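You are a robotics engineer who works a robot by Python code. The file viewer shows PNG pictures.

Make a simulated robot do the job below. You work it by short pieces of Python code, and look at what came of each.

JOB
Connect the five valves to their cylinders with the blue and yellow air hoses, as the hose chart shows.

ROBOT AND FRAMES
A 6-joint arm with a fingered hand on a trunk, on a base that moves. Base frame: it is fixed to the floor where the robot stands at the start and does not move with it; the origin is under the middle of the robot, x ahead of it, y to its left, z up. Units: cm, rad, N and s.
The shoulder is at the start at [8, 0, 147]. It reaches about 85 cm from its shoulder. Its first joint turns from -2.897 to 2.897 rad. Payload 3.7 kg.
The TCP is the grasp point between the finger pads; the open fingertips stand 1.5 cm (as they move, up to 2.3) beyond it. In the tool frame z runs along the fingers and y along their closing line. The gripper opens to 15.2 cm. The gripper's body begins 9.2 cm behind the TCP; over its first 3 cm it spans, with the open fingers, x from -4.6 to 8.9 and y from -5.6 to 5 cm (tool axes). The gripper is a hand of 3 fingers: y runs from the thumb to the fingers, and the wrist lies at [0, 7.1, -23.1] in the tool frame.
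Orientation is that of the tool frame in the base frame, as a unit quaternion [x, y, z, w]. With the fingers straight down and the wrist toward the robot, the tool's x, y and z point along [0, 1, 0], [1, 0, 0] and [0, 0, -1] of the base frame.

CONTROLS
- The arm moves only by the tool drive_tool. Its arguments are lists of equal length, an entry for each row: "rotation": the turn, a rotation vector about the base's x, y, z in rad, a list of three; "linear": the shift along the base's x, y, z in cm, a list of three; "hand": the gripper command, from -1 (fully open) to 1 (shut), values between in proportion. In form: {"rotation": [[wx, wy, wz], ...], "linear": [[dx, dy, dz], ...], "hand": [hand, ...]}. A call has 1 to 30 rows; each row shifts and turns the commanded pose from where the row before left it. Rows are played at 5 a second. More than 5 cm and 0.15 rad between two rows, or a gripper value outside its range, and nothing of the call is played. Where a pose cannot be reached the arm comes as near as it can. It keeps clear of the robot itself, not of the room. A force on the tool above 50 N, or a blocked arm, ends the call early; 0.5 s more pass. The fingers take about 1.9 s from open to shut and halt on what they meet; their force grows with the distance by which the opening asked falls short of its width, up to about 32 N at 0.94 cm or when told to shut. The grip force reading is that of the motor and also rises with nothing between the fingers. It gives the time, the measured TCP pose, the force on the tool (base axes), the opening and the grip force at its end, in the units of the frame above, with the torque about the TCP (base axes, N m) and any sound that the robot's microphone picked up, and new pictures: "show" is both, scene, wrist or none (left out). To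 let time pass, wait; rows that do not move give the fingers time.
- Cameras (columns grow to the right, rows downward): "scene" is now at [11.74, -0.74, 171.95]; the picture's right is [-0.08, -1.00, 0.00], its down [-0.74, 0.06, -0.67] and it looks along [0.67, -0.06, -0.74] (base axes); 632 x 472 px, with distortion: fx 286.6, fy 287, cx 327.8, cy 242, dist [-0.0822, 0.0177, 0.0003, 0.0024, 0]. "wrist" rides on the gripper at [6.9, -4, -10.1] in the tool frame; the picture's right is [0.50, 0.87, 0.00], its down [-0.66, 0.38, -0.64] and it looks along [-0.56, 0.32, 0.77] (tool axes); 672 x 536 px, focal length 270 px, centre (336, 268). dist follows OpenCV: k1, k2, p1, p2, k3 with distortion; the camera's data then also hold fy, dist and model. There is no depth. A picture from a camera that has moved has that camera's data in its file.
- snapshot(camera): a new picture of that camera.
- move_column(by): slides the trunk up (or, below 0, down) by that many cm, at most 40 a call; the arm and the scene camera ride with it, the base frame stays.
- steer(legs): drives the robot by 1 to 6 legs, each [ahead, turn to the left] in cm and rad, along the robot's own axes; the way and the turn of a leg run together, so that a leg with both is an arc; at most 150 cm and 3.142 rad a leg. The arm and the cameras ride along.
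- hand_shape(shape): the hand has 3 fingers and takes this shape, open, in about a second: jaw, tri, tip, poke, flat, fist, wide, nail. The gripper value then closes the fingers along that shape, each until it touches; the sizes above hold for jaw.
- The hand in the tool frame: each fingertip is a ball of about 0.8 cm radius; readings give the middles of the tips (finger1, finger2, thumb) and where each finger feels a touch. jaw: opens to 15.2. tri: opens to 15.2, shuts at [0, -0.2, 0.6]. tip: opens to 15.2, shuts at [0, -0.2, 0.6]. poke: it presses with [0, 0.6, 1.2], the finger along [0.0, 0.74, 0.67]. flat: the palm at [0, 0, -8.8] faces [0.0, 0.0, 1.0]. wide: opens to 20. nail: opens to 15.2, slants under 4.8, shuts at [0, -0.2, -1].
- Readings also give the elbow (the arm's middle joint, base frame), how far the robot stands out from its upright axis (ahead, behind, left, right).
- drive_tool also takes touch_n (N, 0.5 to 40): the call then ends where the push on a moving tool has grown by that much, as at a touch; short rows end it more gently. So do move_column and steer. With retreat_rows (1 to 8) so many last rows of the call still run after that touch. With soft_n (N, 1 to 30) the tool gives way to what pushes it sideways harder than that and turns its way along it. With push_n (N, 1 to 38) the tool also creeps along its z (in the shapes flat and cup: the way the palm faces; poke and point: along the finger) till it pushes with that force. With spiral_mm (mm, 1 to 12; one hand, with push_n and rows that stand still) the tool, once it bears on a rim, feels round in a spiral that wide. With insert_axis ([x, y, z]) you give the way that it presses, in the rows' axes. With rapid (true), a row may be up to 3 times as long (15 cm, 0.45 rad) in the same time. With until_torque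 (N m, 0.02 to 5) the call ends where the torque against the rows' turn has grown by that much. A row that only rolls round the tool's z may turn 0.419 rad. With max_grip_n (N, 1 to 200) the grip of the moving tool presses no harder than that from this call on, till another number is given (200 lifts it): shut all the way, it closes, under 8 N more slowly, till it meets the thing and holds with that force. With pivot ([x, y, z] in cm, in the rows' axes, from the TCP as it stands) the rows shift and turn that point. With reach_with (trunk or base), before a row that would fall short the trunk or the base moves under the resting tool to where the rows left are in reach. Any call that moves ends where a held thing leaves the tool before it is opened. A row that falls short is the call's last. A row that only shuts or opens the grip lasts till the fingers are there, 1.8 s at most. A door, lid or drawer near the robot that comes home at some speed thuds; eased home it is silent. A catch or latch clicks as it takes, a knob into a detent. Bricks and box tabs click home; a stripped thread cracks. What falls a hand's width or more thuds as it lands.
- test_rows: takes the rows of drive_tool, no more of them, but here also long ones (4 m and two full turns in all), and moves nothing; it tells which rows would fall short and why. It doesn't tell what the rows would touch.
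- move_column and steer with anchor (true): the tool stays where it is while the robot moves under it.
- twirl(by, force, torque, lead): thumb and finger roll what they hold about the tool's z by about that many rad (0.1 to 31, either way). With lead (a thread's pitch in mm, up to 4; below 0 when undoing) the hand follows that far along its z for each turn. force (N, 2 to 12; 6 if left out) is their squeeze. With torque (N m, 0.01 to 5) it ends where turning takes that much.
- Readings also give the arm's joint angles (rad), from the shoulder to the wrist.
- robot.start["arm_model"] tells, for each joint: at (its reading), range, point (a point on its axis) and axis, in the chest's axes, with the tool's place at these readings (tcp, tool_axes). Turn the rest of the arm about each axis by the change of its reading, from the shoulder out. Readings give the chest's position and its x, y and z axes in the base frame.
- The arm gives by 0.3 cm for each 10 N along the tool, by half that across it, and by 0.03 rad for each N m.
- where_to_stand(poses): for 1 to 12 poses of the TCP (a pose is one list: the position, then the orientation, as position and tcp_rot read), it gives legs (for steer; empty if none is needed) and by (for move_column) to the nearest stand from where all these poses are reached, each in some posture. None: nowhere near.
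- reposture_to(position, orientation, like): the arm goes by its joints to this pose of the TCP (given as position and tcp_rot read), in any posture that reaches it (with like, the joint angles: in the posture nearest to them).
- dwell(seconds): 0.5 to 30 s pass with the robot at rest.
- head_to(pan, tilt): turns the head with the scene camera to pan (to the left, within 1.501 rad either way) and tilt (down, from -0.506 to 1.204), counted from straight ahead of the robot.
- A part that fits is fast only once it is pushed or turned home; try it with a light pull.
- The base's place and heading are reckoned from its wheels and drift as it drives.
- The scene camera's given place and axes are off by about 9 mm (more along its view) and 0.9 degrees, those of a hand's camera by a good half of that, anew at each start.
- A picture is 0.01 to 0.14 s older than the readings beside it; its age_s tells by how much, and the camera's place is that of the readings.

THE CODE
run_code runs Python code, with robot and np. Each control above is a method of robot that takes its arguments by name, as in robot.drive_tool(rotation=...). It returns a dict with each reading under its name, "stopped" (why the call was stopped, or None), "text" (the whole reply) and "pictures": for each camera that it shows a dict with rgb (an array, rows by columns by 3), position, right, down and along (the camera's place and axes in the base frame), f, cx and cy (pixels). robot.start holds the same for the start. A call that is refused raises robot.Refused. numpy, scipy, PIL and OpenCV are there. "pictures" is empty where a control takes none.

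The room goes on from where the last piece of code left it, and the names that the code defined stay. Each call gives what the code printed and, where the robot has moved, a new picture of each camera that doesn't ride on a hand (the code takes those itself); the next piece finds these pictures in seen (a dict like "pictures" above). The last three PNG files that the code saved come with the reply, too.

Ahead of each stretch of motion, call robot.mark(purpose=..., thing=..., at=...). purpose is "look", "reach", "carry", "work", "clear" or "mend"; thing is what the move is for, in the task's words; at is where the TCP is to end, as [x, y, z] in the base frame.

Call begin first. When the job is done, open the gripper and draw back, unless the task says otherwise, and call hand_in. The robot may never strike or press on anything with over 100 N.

Request:
begin()

```text
The code runs in /workdir/runs/start0.
time: 0.0
position: [32.99, -0.02, 79.86]
tcp_rot: [0.707, 0.707, 0.001, 0.0]
force: [-0.7, -0.8, -0.2]
torque: [0.04, -0.02, 0.02]
grip_width: 15.15
finger_force: 0.2
shape: jaw
fingertips: [[7.25, 4.25, 0.6], [-7.29, 4.21, 0.63], [0.04, -8.41, 0.61]]
joint angles: [0.0, 0.129, 0.0, 1.157, 0.0, -1.986, 0.0]
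elbow: [15.54, -0.25, 113.47]
trunk travel left (down, up): [-83.0, 1.0]
robot x, y, heading: [-0.2, 0.46, -0.002]
stands out: [45.1, 26.8, 30.4, 30.4]
chest position: [-0.04, 0.04, 146.94]
chest axes: [[1.0, 0.0, 0.0], [0.0, 1.0, 0.0], [0.0, 0.0, 1.0]]
head pan, tilt: [-0.084, 0.831]
at 0 s; pictures: scene
```

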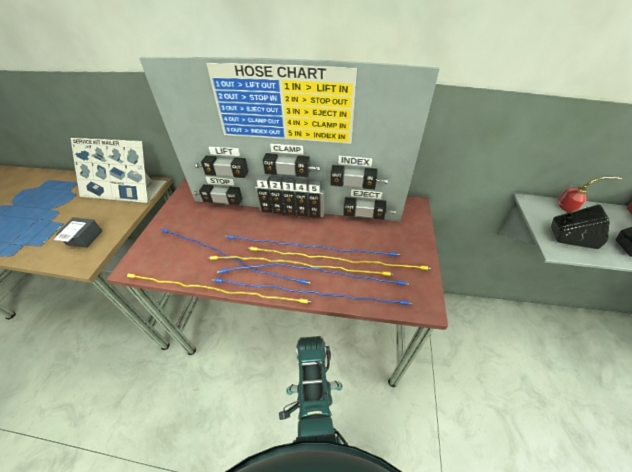

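```python
import json, cv2
from PIL import Image
print(robot.start.keys())
for k,v in robot.start.items():
    if k not in ('pictures','text'): print(k, v)
p=robot.start['pictures']
for c in p:
    print(c,{k:(v if k!='rgb' else v.shape) for k,v in p[c].items()})
im=p['scene']['rgb']
Image.fromarray(im[40:250,130:450]).resize((1280,840),Image.LANCZOS).save('a.png')
Image.fromarray(im[200:340,100:460]).resize((1440,560),Image.LANCZOS).save('b.png')
print([m for m in dir(robot) if not m.startswith('_')])
```

```text
dict_keys(['stopped', 'text', 'time', 'position', 'tcp_rot', 'force', 'torque', 'grip_width', 'finger_force', 'shape', 'fingertips', 'joint angles', 'elbow', 'trunk travel left (down, up)', 'robot x, y, heading', 'stands out', 'chest position', 'chest axes', 'head pan, tilt', 'pictures', 'arm_model'])
stopped None
time 0.0
position [32.99, -0.02, 79.86]
tcp_rot [0.707, 0.707, 0.001, 0.0]
force [-0.7, -0.8, -0.2]
torque [0.04, -0.02, 0.02]
grip_width 15.15
finger_force 0.2
shape jaw
fingertips [[7.25, 4.25, 0.6], [-7.29, 4.21, 0.63], [0.04, -8.41, 0.61]]
joint angles [0.0, 0.129, 0.0, 1.157, 0.0, -1.986, 0.0]
elbow [15.54, -0.25, 113.47]
trunk travel left (down, up) [-83.0, 1.0]
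robot x, y, heading [-0.2, 0.46, -0.002]
stands out [45.1, 26.8, 30.4, 30.4]
chest position [-0.04, 0.04, 146.94]
chest axes [[1.0, 0.0, 0.0], [0.0, 1.0, 0.0], [0.0, 0.0, 1.0]]
head pan, tilt [-0.084, 0.831]
arm_model {'at': [0.00035, 0.12968, 0.0, 1.15785, 0.00017, -1.98549, 0.00052], 'range': [[-2.86234, 2.86234], [-1.15192, 2.16421], [0.0, 0.0], [0.03491, 2.56563], [-2.86234, 2.86234], [-2.00713, 0.95993], [-3.00197, 3.00197]], 'point': [[8.0, 0.0, 9.83], [8.0, 0.0, 0.01], [9.32, 0.0, -10.15], [15.89, 0.0, -33.38], [22.95, -0.01, -39.09], [40.04, -0.01, -44.06], [35.54, -0.01, -49.43]], 'axis': [[0.0, 0.0, -1.0], [-0.0004, -1.0, 0.0], [0.0, 0.0, 0.0], [-0.0004, -1.0, 0.0], [0.9602, -0.0004, -0.2794], [-0.0005, -1.0, -0.0002], [-0.6426, 0.0004, -0.7662]], 'slides': [False, False, False, False, False, False, False], 'tcp': [32.97, -0.01, -67.12], 'tool_axes': [[0.0008, 1.0, -0.0001], [1.0, -0.0008, 0.0002], [0.0002, -0.0001, -1.0]]}
scene {'position': array([ 11.74,  -0.74, 171.95]), 'right': array([-0.0844, -0.9964,  0.    ]), 'down': array([-0.7358,  0.0623, -0.6744]), 'along': array([ 0.672 , -0.0569, -0.7384]), 'f': 286.6, 'cx': 327.8, 'cy': 242.0, 'fy': 287.0, 'dist': array([-0.0822,  0.0177,  0.0003,  0.0024,  0.    ]), 'model': 'radial', 'age_s': 0.04, 'rgb': (472, 632, 3)}
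wrist {'position': array([29.01,  6.77, 89.79]), 'right': array([0.8668, 0.4985, 0.0022]), 'down': array([ 0.3803, -0.6642,  0.6436]), 'along': array([ 0.3224, -0.5571, -0.7654]), 'f': 269.6, 'cx': 336.0, 'cy': 268.0, 'age_s': 0.036, 'rgb': (536, 672, 3)}
['Refused', 'start']
at 0 s; pictures: a.png, b.png
```

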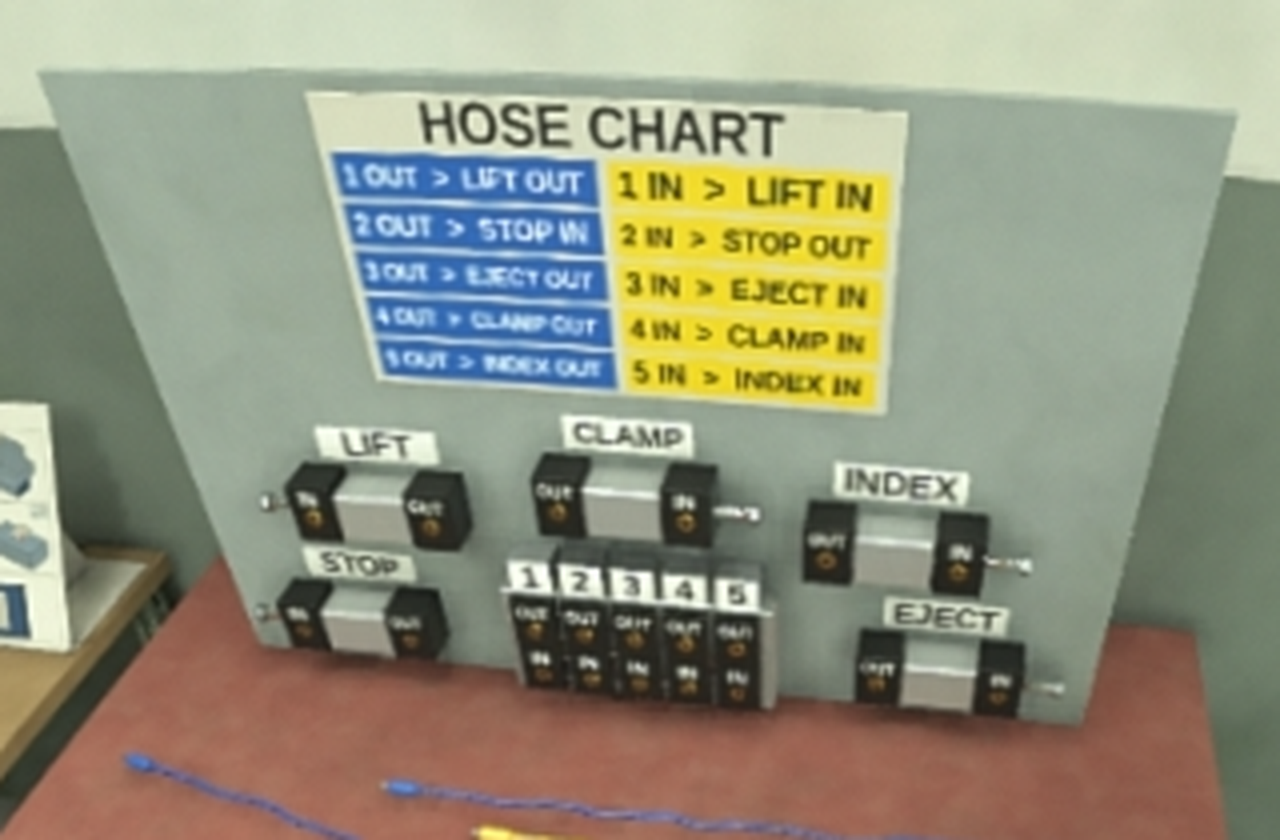

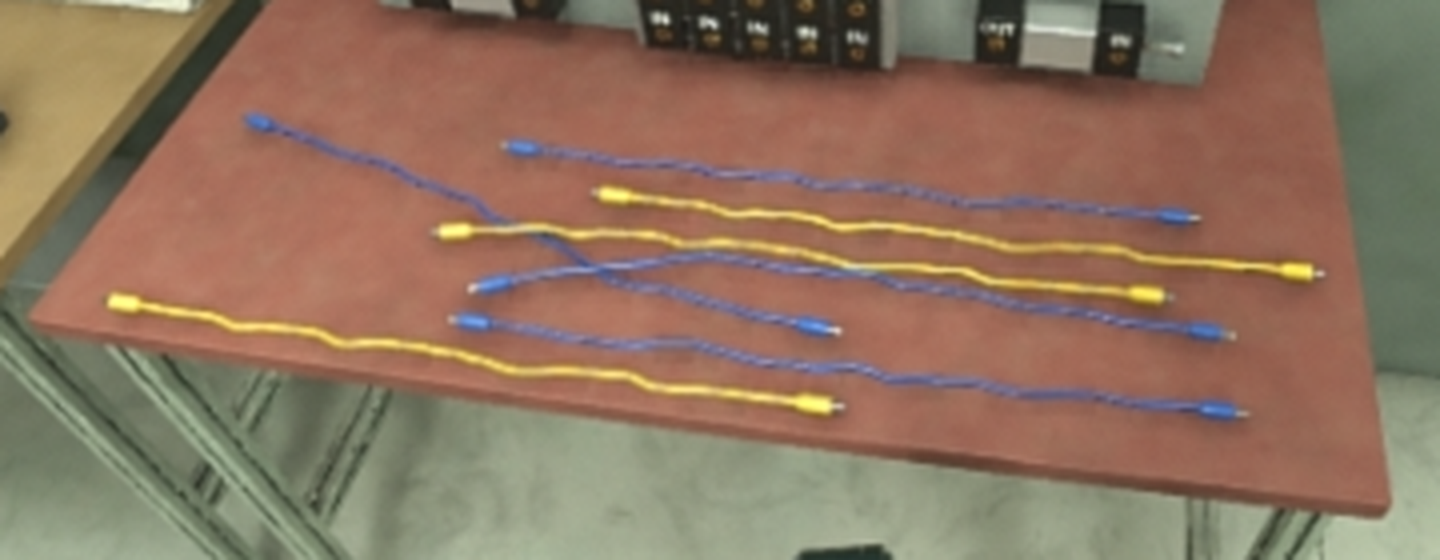

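```python
Image.fromarray(im).resize((1580,1180),Image.LANCZOS).save('a.png')
Image.fromarray(p['wrist']['rgb']).resize((1344,1072),Image.LANCZOS).save('b.png')
print(robot.start['text'])
```

```text
time: 0.0
position: [32.99, -0.02, 79.86]
tcp_rot: [0.707, 0.707, 0.001, 0.0]
force: [-0.7, -0.8, -0.2]
torque: [0.04, -0.02, 0.02]
grip_width: 15.15
finger_force: 0.2
shape: jaw
fingertips: [[7.25, 4.25, 0.6], [-7.29, 4.21, 0.63], [0.04, -8.41, 0.61]]
joint angles: [0.0, 0.129, 0.0, 1.157, 0.0, -1.986, 0.0]
elbow: [15.54, -0.25, 113.47]
trunk travel left (down, up): [-83.0, 1.0]
robot x, y, heading: [-0.2, 0.46, -0.002]
stands out: [45.1, 26.8, 30.4, 30.4]
chest position: [-0.04, 0.04, 146.94]
chest axes: [[1.0, 0.0, 0.0], [0.0, 1.0, 0.0], [0.0, 0.0, 1.0]]
head pan, tilt: [-0.084, 0.831]
at 0 s; pictures: a.png, b.png
```

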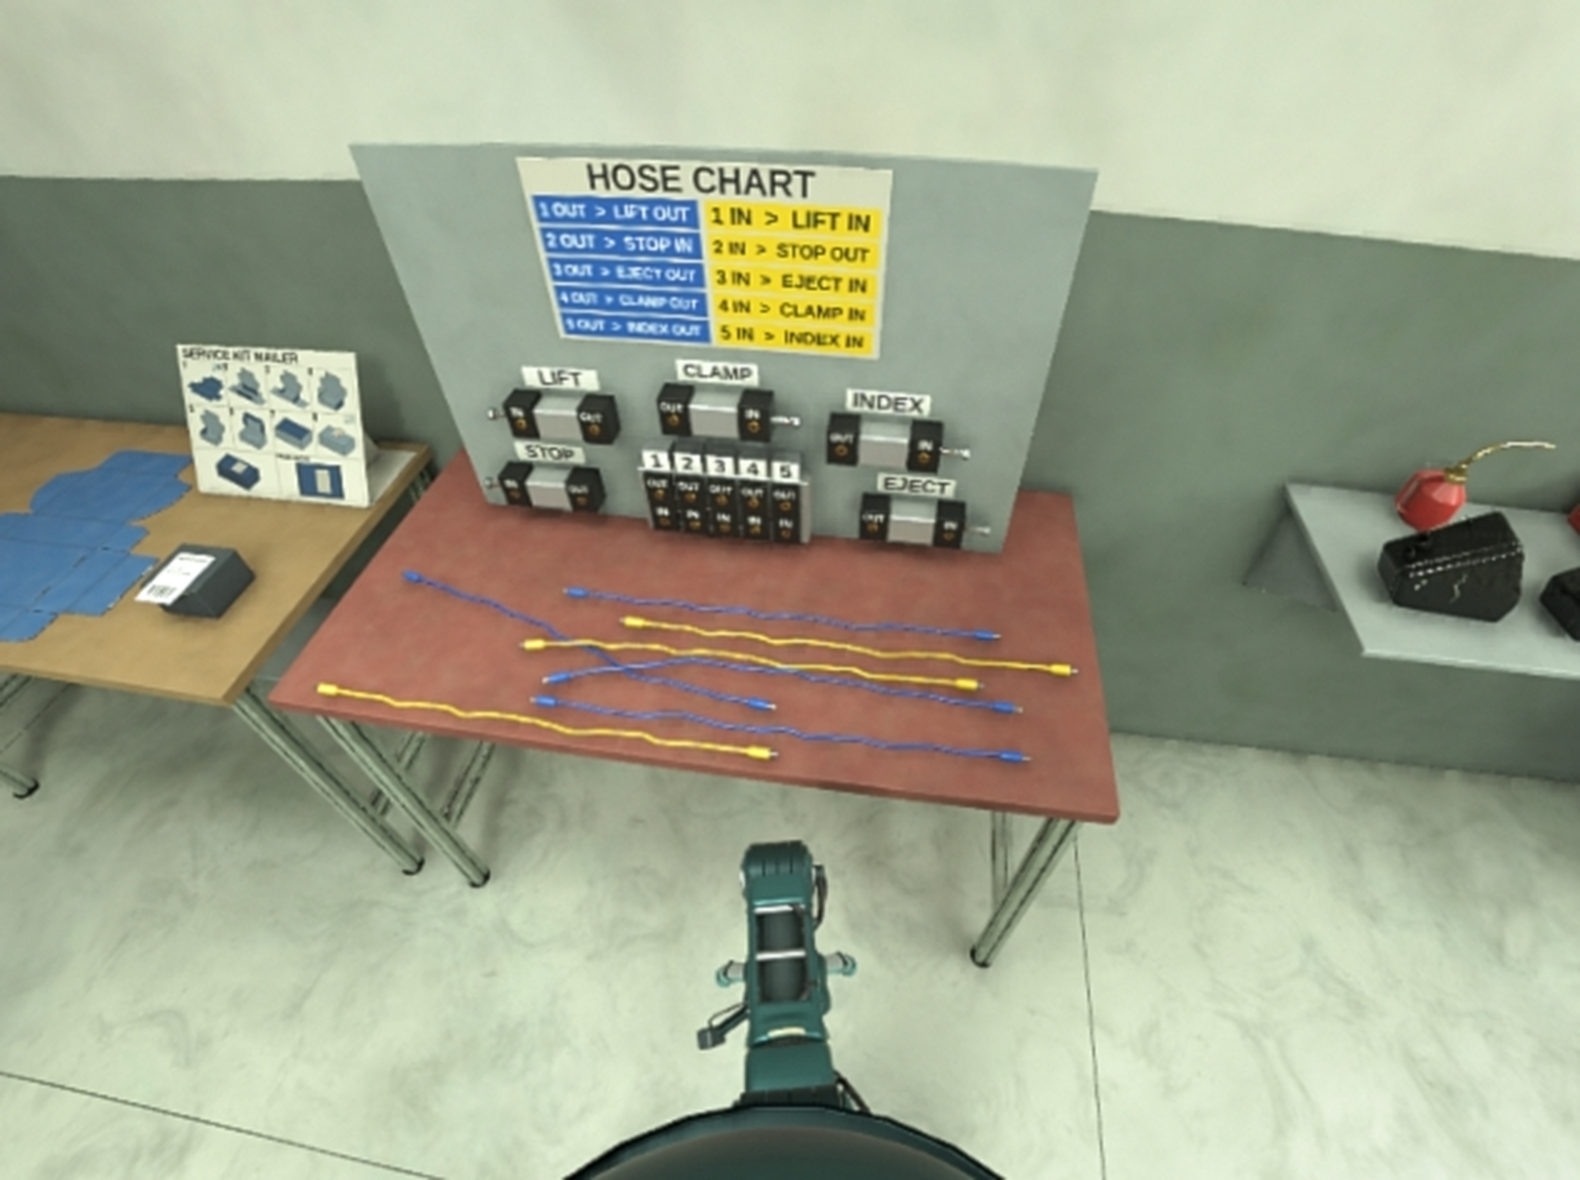

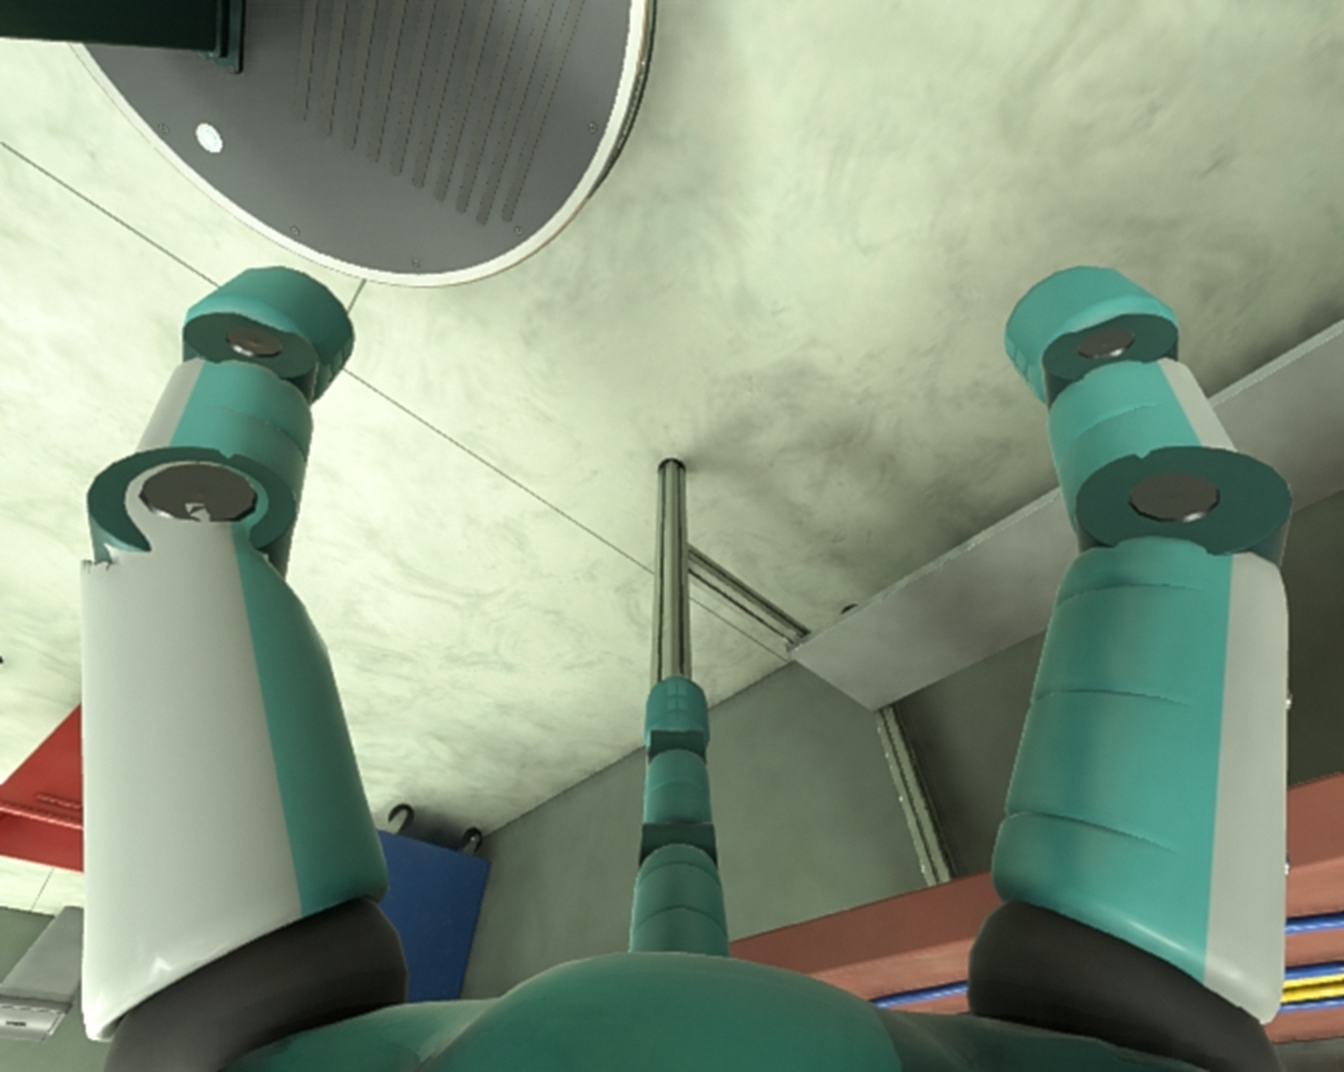

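```python
from scipy.spatial.transform import Rotation as Rot
np.set_printoptions(precision=2,suppress=True,linewidth=160)
def Kof(c): return np.array([[c['f'],0,c['cx']],[0,c.get('fy',c['f']),c['cy']],[0,0,1.]])
def Rof(c): return np.array([c['right'],c['down'],c['along']]).T
def ray(c,u,v):
    d=c.get('dist',None)
    q=cv2.undistortPointsIter(np.array([[[u,v]]],float),Kof(c),np.zeros(5) if d is None else np.array(d,float),None,None,(cv2.TERM_CRITERIA_COUNT|cv2.TERM_CRITERIA_EPS,50,1e-9))[0,0]
    r=Rof(c)@np.array([q[0],q[1],1]); return r/np.linalg.norm(r)
def onz(c,u,v,z):
    r=ray(c,u,v); o=np.array(c['position']); return o+r*(z-o[2])/r[2]
def onplane(c,u,v,p0,n):
    r=ray(c,u,v); o=np.array(c['position']); return o+r*((np.array(p0)-o)@n)/(r@n)
def proj(c,P):
    P=np.atleast_2d(np.array(P,float)); Q=(P-np.array(c['position']))@Rof(c)
    d=c.get('dist',None)
    uv,_=cv2.projectPoints(Q,np.zeros(3),np.zeros(3),Kof(c),np.zeros(5) if d is None else np.array(d,float))
    return uv[:,0]
def crop(c,box,s,name,pts=None):
    im=c['rgb'] if isinstance(c,dict) else c
    x0,y0,x1,y1=[int(b) for b in box]
    x0=max(x0,0);y0=max(y0,0);x1=min(x1,im.shape[1]);y1=min(y1,im.shape[0])
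    a=cv2.resize(np.ascontiguousarray(im[y0:y1,x0:x1]),None,fx=s,fy=s,interpolation=cv2.INTER_CUBIC)
    if pts is not None:
        for q in np.atleast_2d(pts):
            cv2.drawMarker(a,(int(round((q[0]-x0+.5)*s-.5)),int(round((q[1]-y0+.5)*s-.5))),(255,0,255),cv2.MARKER_CROSS,9,1)
    if name: Image.fromarray(a).save(name)
    return a
S0=p['scene']; W0=p['wrist']
print('feet',onz(S0,392,384,0),onz(S0,192,351,0),onz(S0,166,347,0))
for z in (70,75,80,85):
    print(z,[onz(S0,u/2.5,v/2.5,z) for u,v in [(271,697),(1118,815),(1072,495),(487,503),(1003,552)]], onz(S0,1065/2.5,822/2.5,z-3))
crop(W0,(330,380,672,536),4,'a.png');
```

```text
feet [ 56.41 -41.02   0.  ] [84.59 77.47  0.  ] [88.08 94.86  0.  ]
70 [array([90.53, 92.31, 70.  ]), array([ 56.98, -50.73,  70.  ]), array([133.33, -68.45,  70.  ]), array([142.14,  64.09,  70.  ]), array([116.15, -47.8 ,  70.  ])] [ 58.01 -43.35  67.  ]
75 [array([86.67, 87.75, 75.  ]), array([ 54.76, -48.28,  75.  ]), array([127.36, -65.13,  75.  ]), array([135.74,  60.91,  75.  ]), array([111.03, -45.49,  75.  ])] [ 55.81 -41.32  72.  ]
80 [array([82.8 , 83.18, 80.  ]), array([ 52.54, -45.82,  80.  ]), array([121.4 , -61.81,  80.  ]), array([129.35,  57.73,  80.  ]), array([105.9 , -43.18,  80.  ])] [ 53.6  -39.29  77.  ]
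85 [array([78.94, 78.62, 85.  ]), array([ 50.32, -43.37,  85.  ]), array([115.44, -58.49,  85.  ]), array([122.95,  54.55,  85.  ]), array([100.78, -40.87,  85.  ])] [ 51.4  -37.26  82.  ]
at 0 s; pictures: a.png
```

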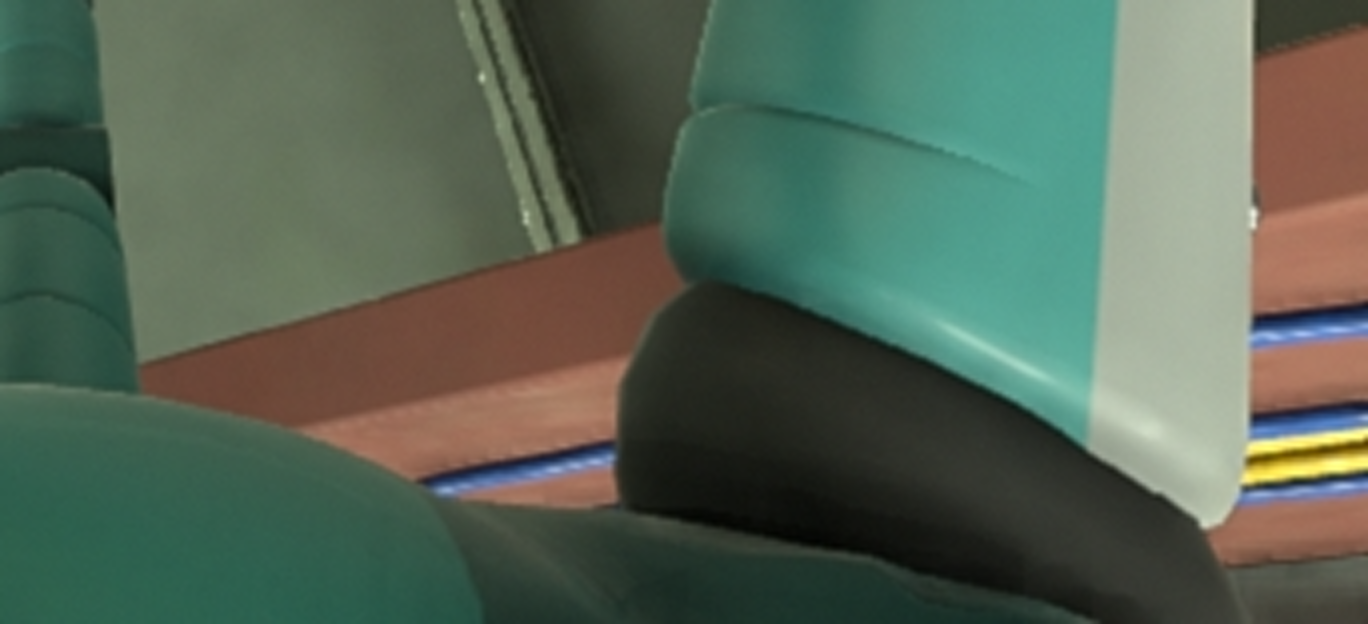

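```python
robot.mark(purpose="look",thing="the remaining air hoses",at=[33,0,80])
r=robot.head_to(pan=1.2,tilt=0.6); L=r['pictures']['scene']
r=robot.head_to(pan=-1.3,tilt=0.6); Rr=r['pictures']['scene']
crop(L,(0,0,632,472),2,'a.png');crop(Rr,(0,0,632,472),2,'b.png');
```

```text
at 5 s; pictures: scene, a.png, b.png
```

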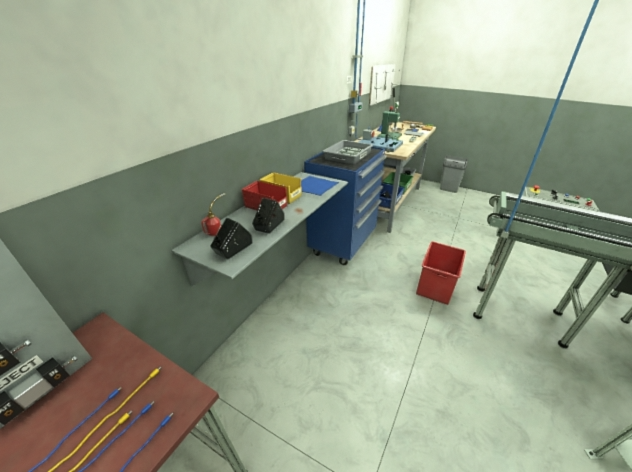

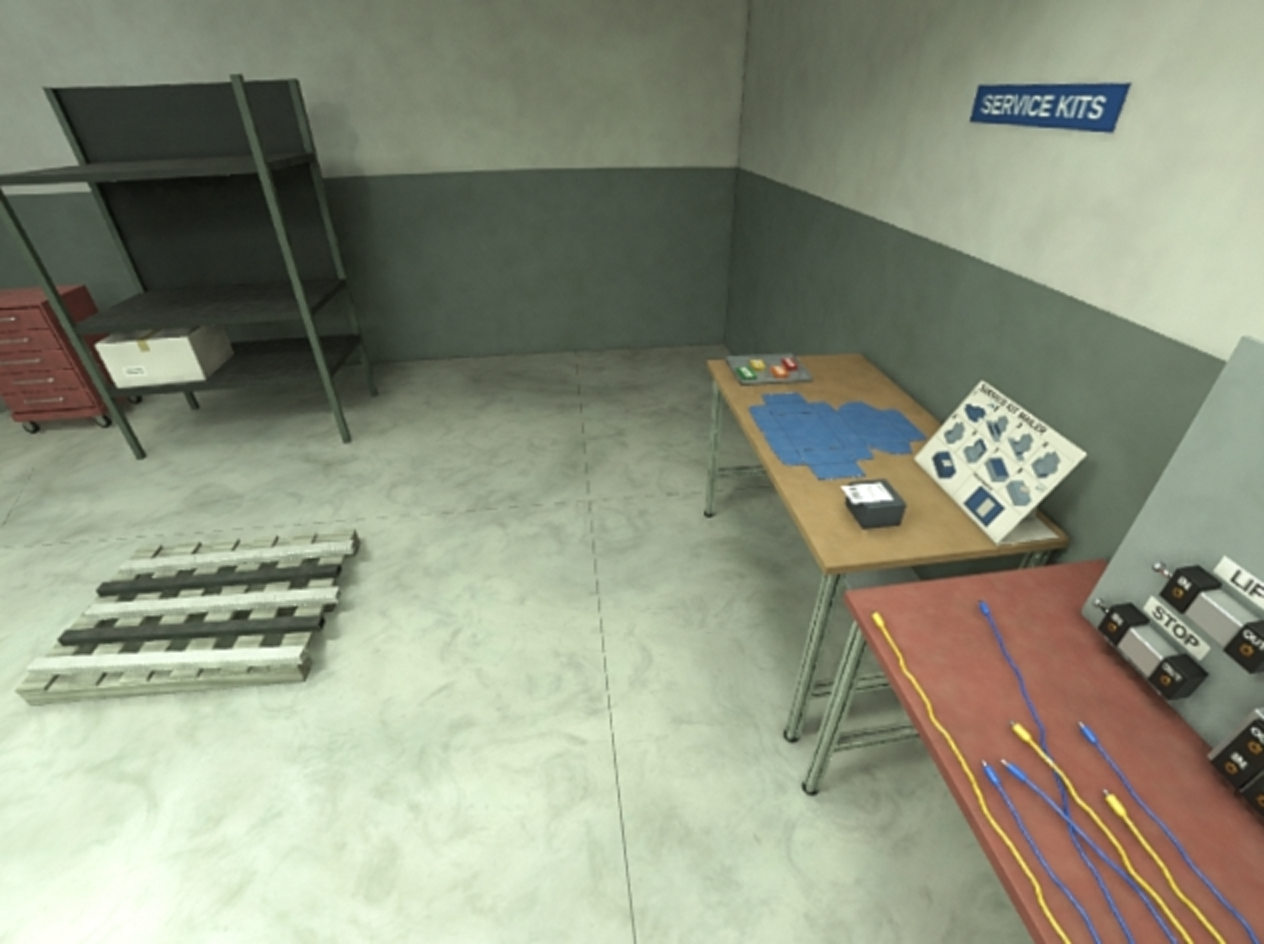

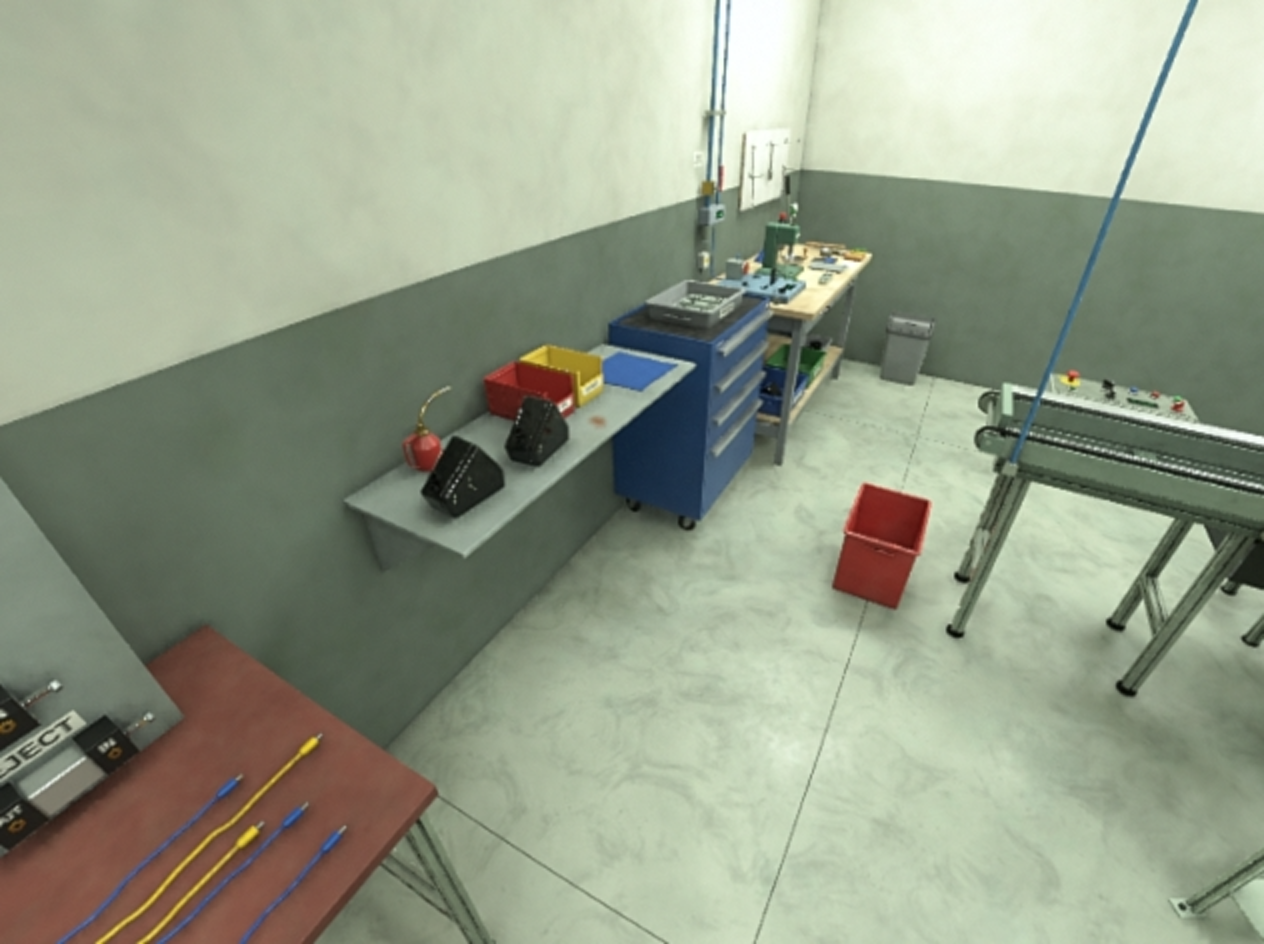

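```python
crop(L,(400,260,632,472),5,'a.png');crop(Rr,(180,100,450,280),5,'b.png')
# top view of the table
th=-0.23
ex=np.array([np.cos(th),np.sin(th),0]); ey=np.array([-np.sin(th),np.cos(th),0])
def ortho(c,o,e1,e2,r1,r2,s):
    a=np.arange(r1[0],r1[1],1/s); b=np.arange(r2[0],r2[1],1/s)
    A,B=np.meshgrid(a,b)
    P=np.array(o)+A[...,None]*np.array(e1)+B[...,None]*np.array(e2)
    uv=proj(c,P.reshape(-1,3)).reshape(A.shape+(2,)).astype(np.float32)
    return cv2.remap(c['rgb'],uv[...,0],uv[...,1],cv2.INTER_CUBIC)
a=ortho(S0,[0,0,75.7],-ey,-ex,(-115,45),(-145,-55),9)
Image.fromarray(a).save('c.png')
```

```text
at 5 s; pictures: a.png, b.png, c.png
```

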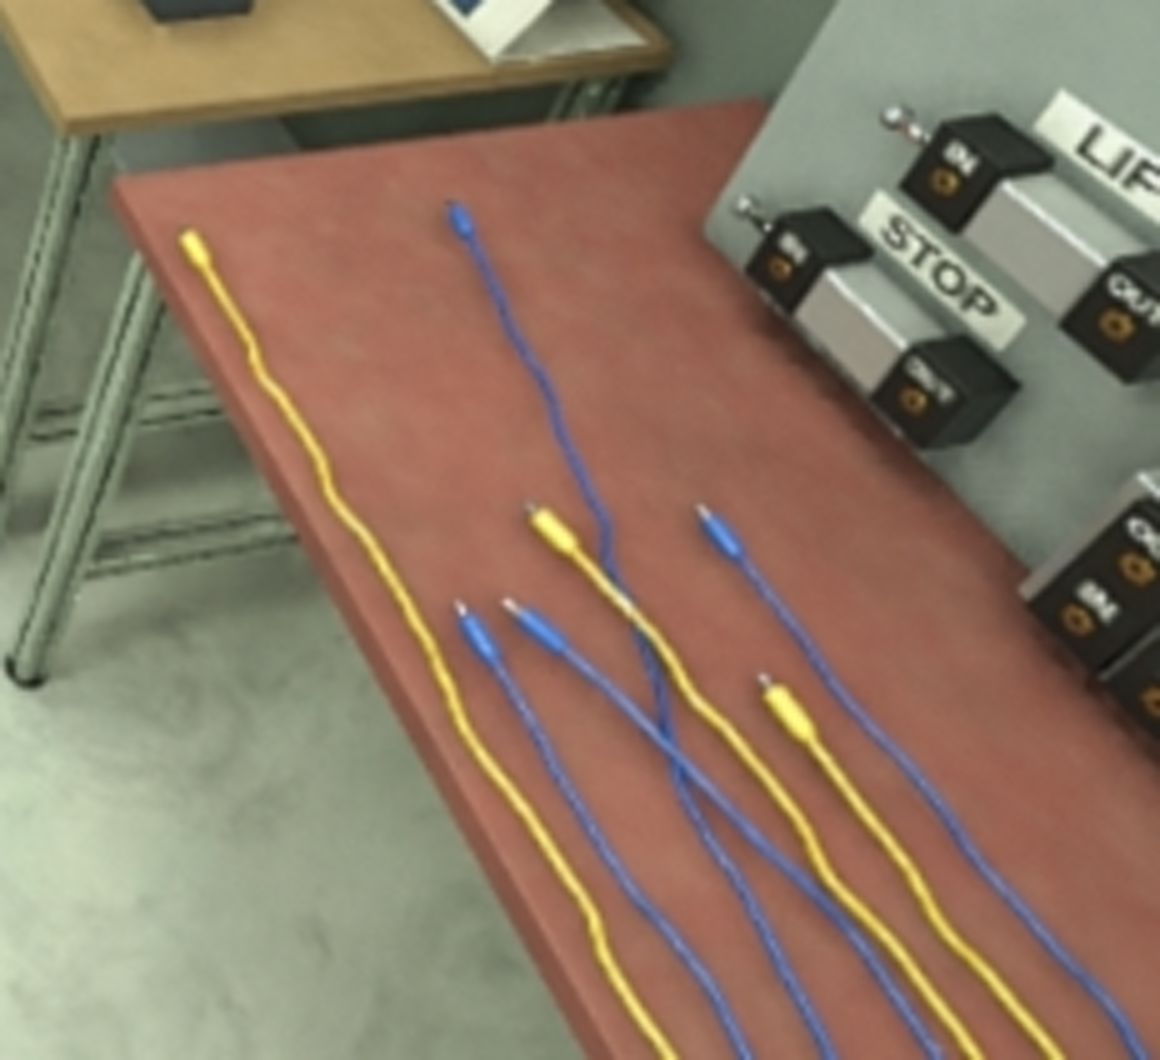

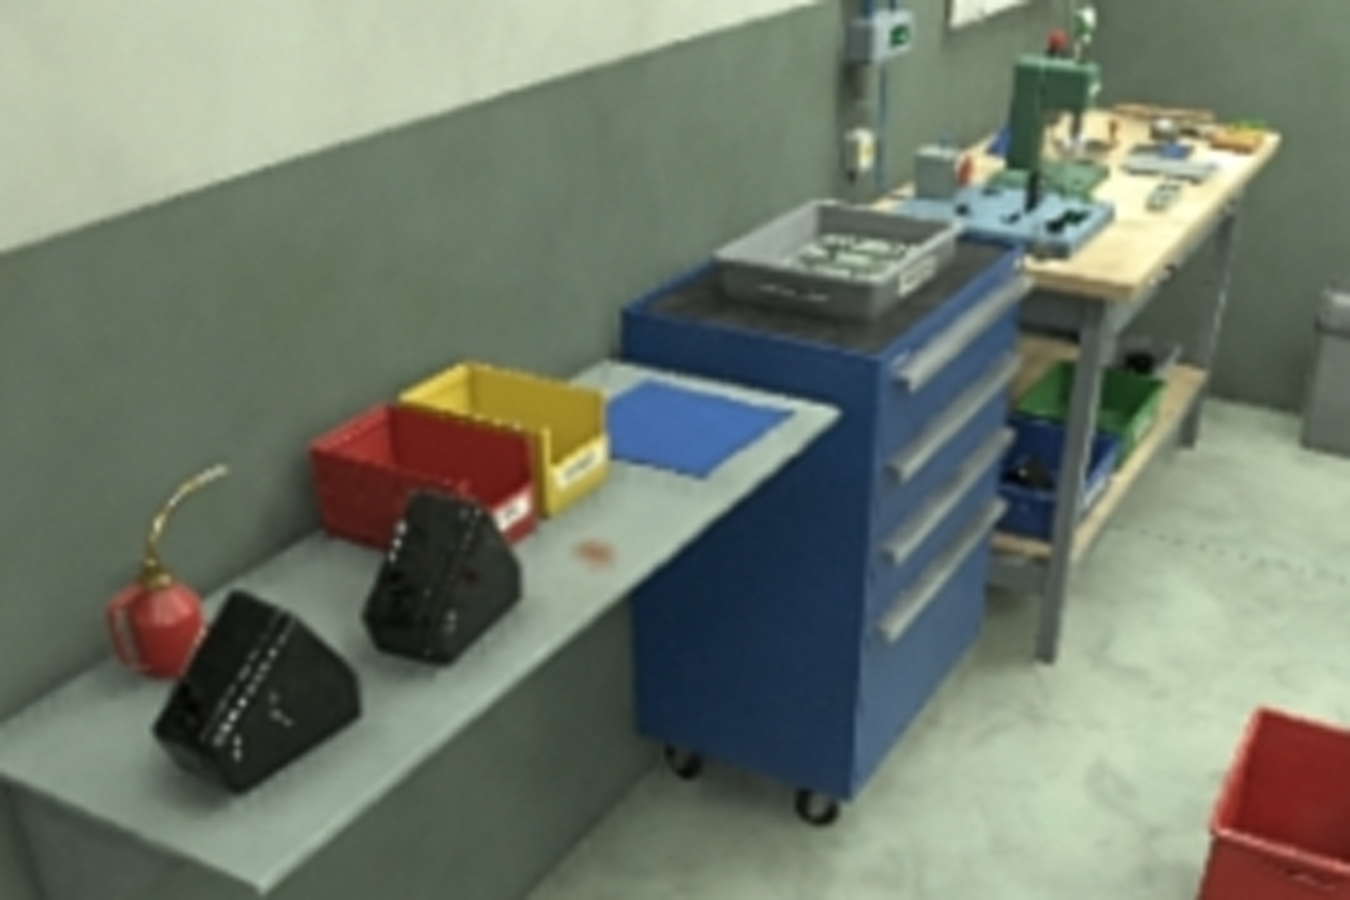

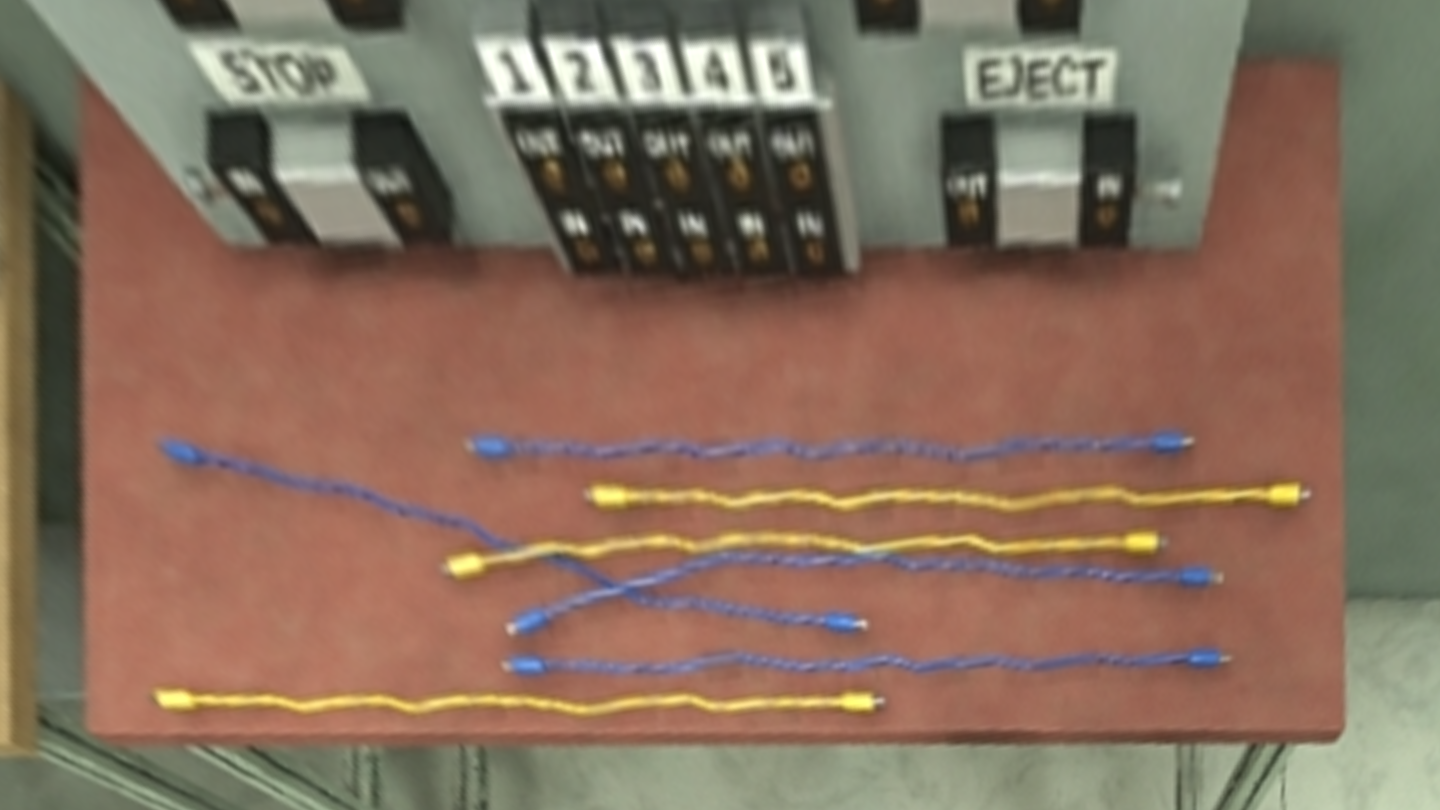

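```python
robot.mark(purpose="look",thing="the remaining air hoses",at=[14,-30,80])
r=robot.steer(legs=[[0,-1.15]]); B1=r['pictures']['scene']; print(r['text'])
crop(B1,(0,0,632,472),2,'a.png');
```

```text
time: 7.7
position: [13.84, -29.96, 79.8]
tcp_rot: [0.977, 0.214, -0.001, 0.0]
force: [0.1, 0.1, 0.0]
torque: [0.01, 0.01, 0.0]
grip_width: 15.15
finger_force: 0.1
shape: jaw
fingertips: [[7.25, 4.25, 0.6], [-7.29, 4.21, 0.63], [0.04, -8.41, 0.61]]
joint angles: [0.0, 0.129, 0.0, 1.157, 0.0, -1.984, 0.0]
elbow: [6.69, -14.66, 113.43]
trunk travel left (down, up): [-83.0, 1.0]
robot x, y, heading: [-0.03, 0.23, -1.137]
stands out: [45.1, 26.8, 30.4, 30.4]
chest position: [-0.06, 0.03, 146.94]
chest axes: [[0.4199, -0.9076, 0.0], [0.9076, 0.4199, 0.0002], [-0.0001, -0.0001, 1.0]]
head pan, tilt: [-1.3, 0.602]
at 8 s; pictures: scene, a.png
```

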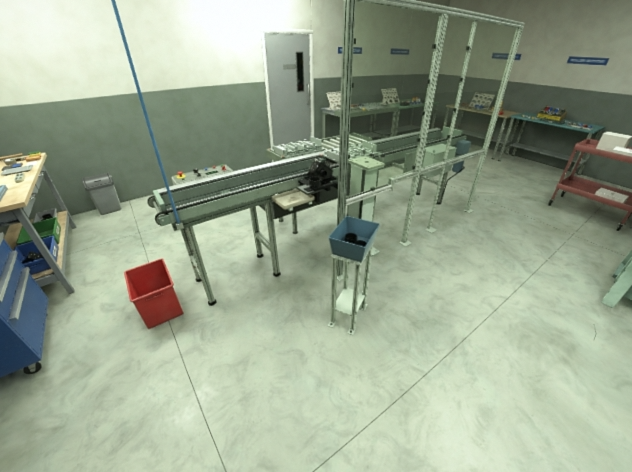

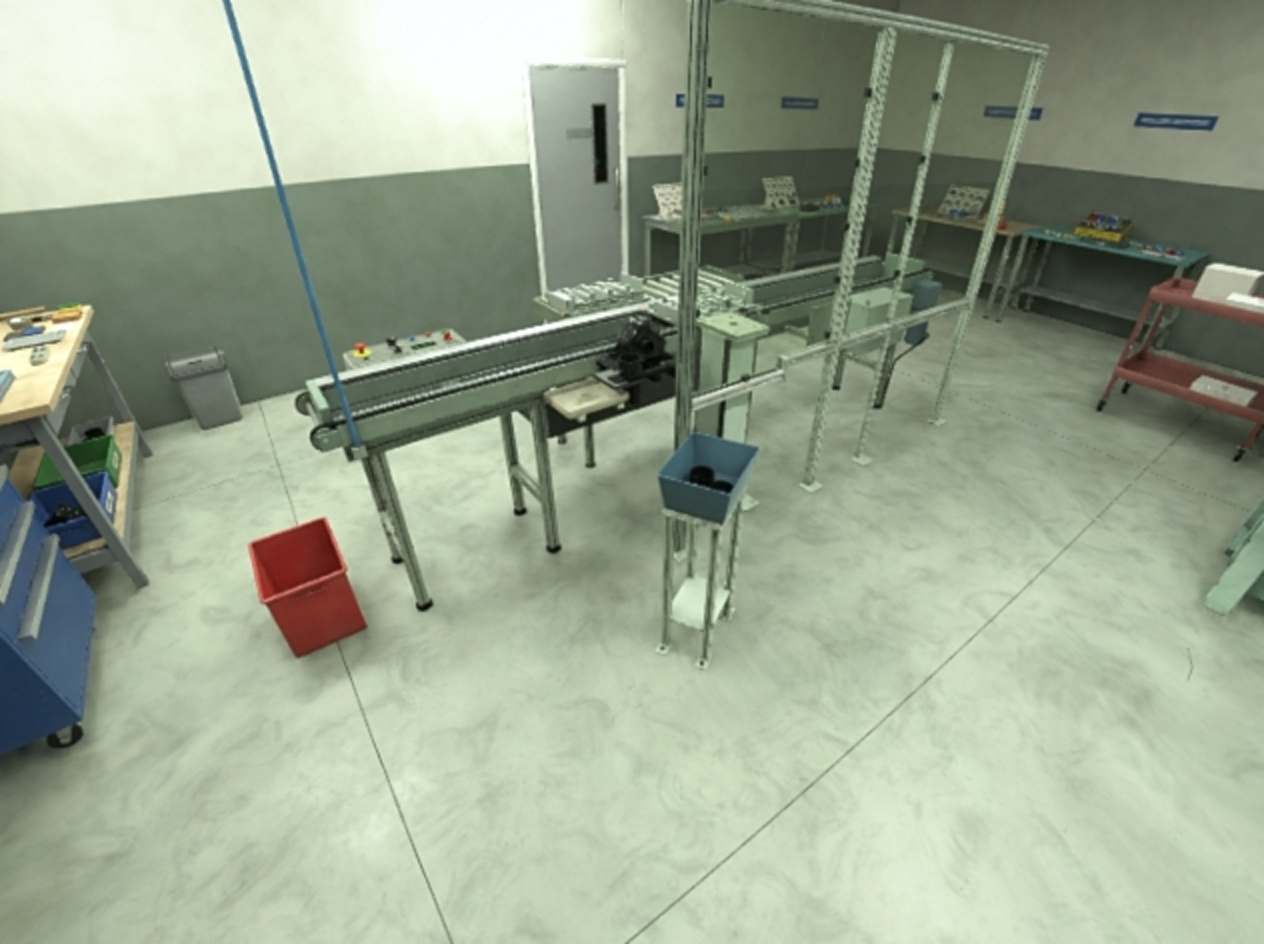

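```python
robot.mark(purpose="look",thing="the remaining air hoses",at=[-18,-27,80])
r=robot.steer(legs=[[0,-1.05]]); B2=r['pictures']['scene']; print(r['robot x, y, heading'])
crop(B2,(0,0,632,472),2,'a.png');
crop(B1,(300,60,632,230),4,'b.png');
```

```text
[0.14, 0.11, -2.207]
at 11 s; pictures: scene, a.png, b.png
```

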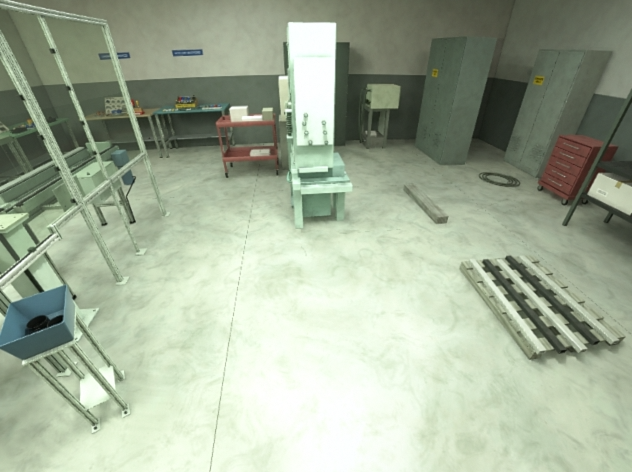

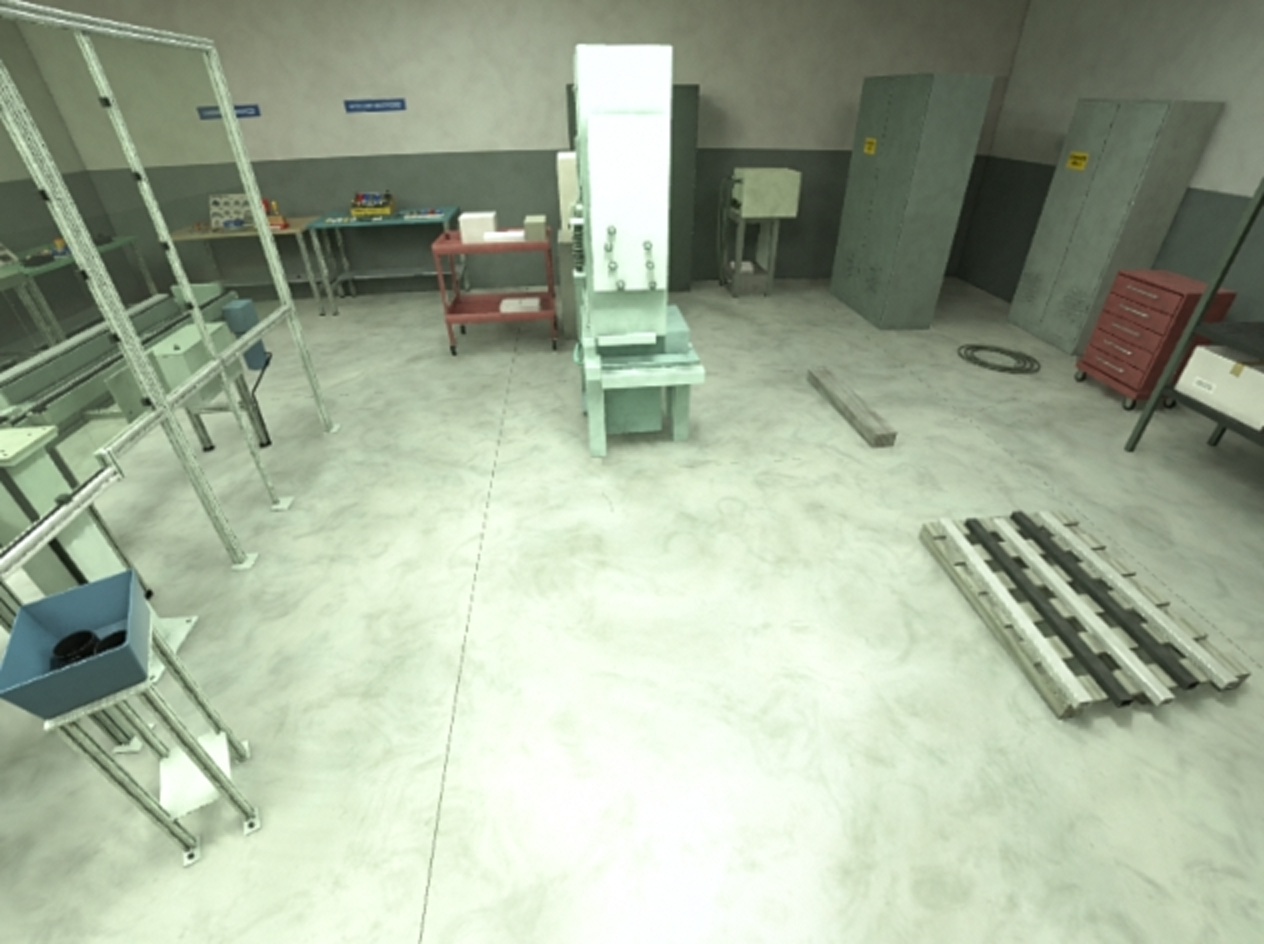

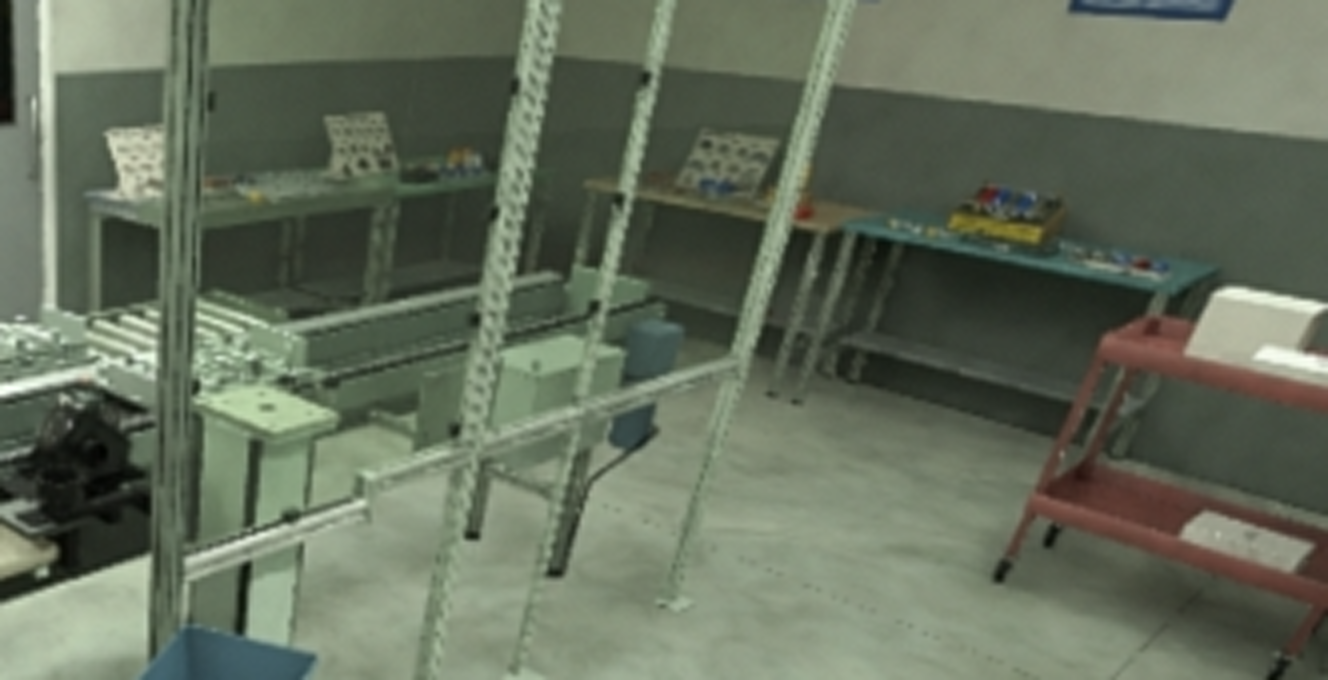

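```python
robot.mark(purpose="reach",thing="the air hoses on the table",at=[27,19,80])
r=robot.steer(legs=[[0,2.207+0.62]]); print(r['robot x, y, heading'])
r=robot.head_to(pan=-0.45,tilt=0.85); S1=r['pictures']['scene']
W1=robot.snapshot(camera='wrist')['pictures']['wrist']
crop(W1,(0,0,672,536),2,'a.png');
crop(S1,(120,30,520,472),3,'b.png');
```

```text
[-0.18, 0.02, 0.576]
at 19 s; pictures: scene, a.png, b.png
```

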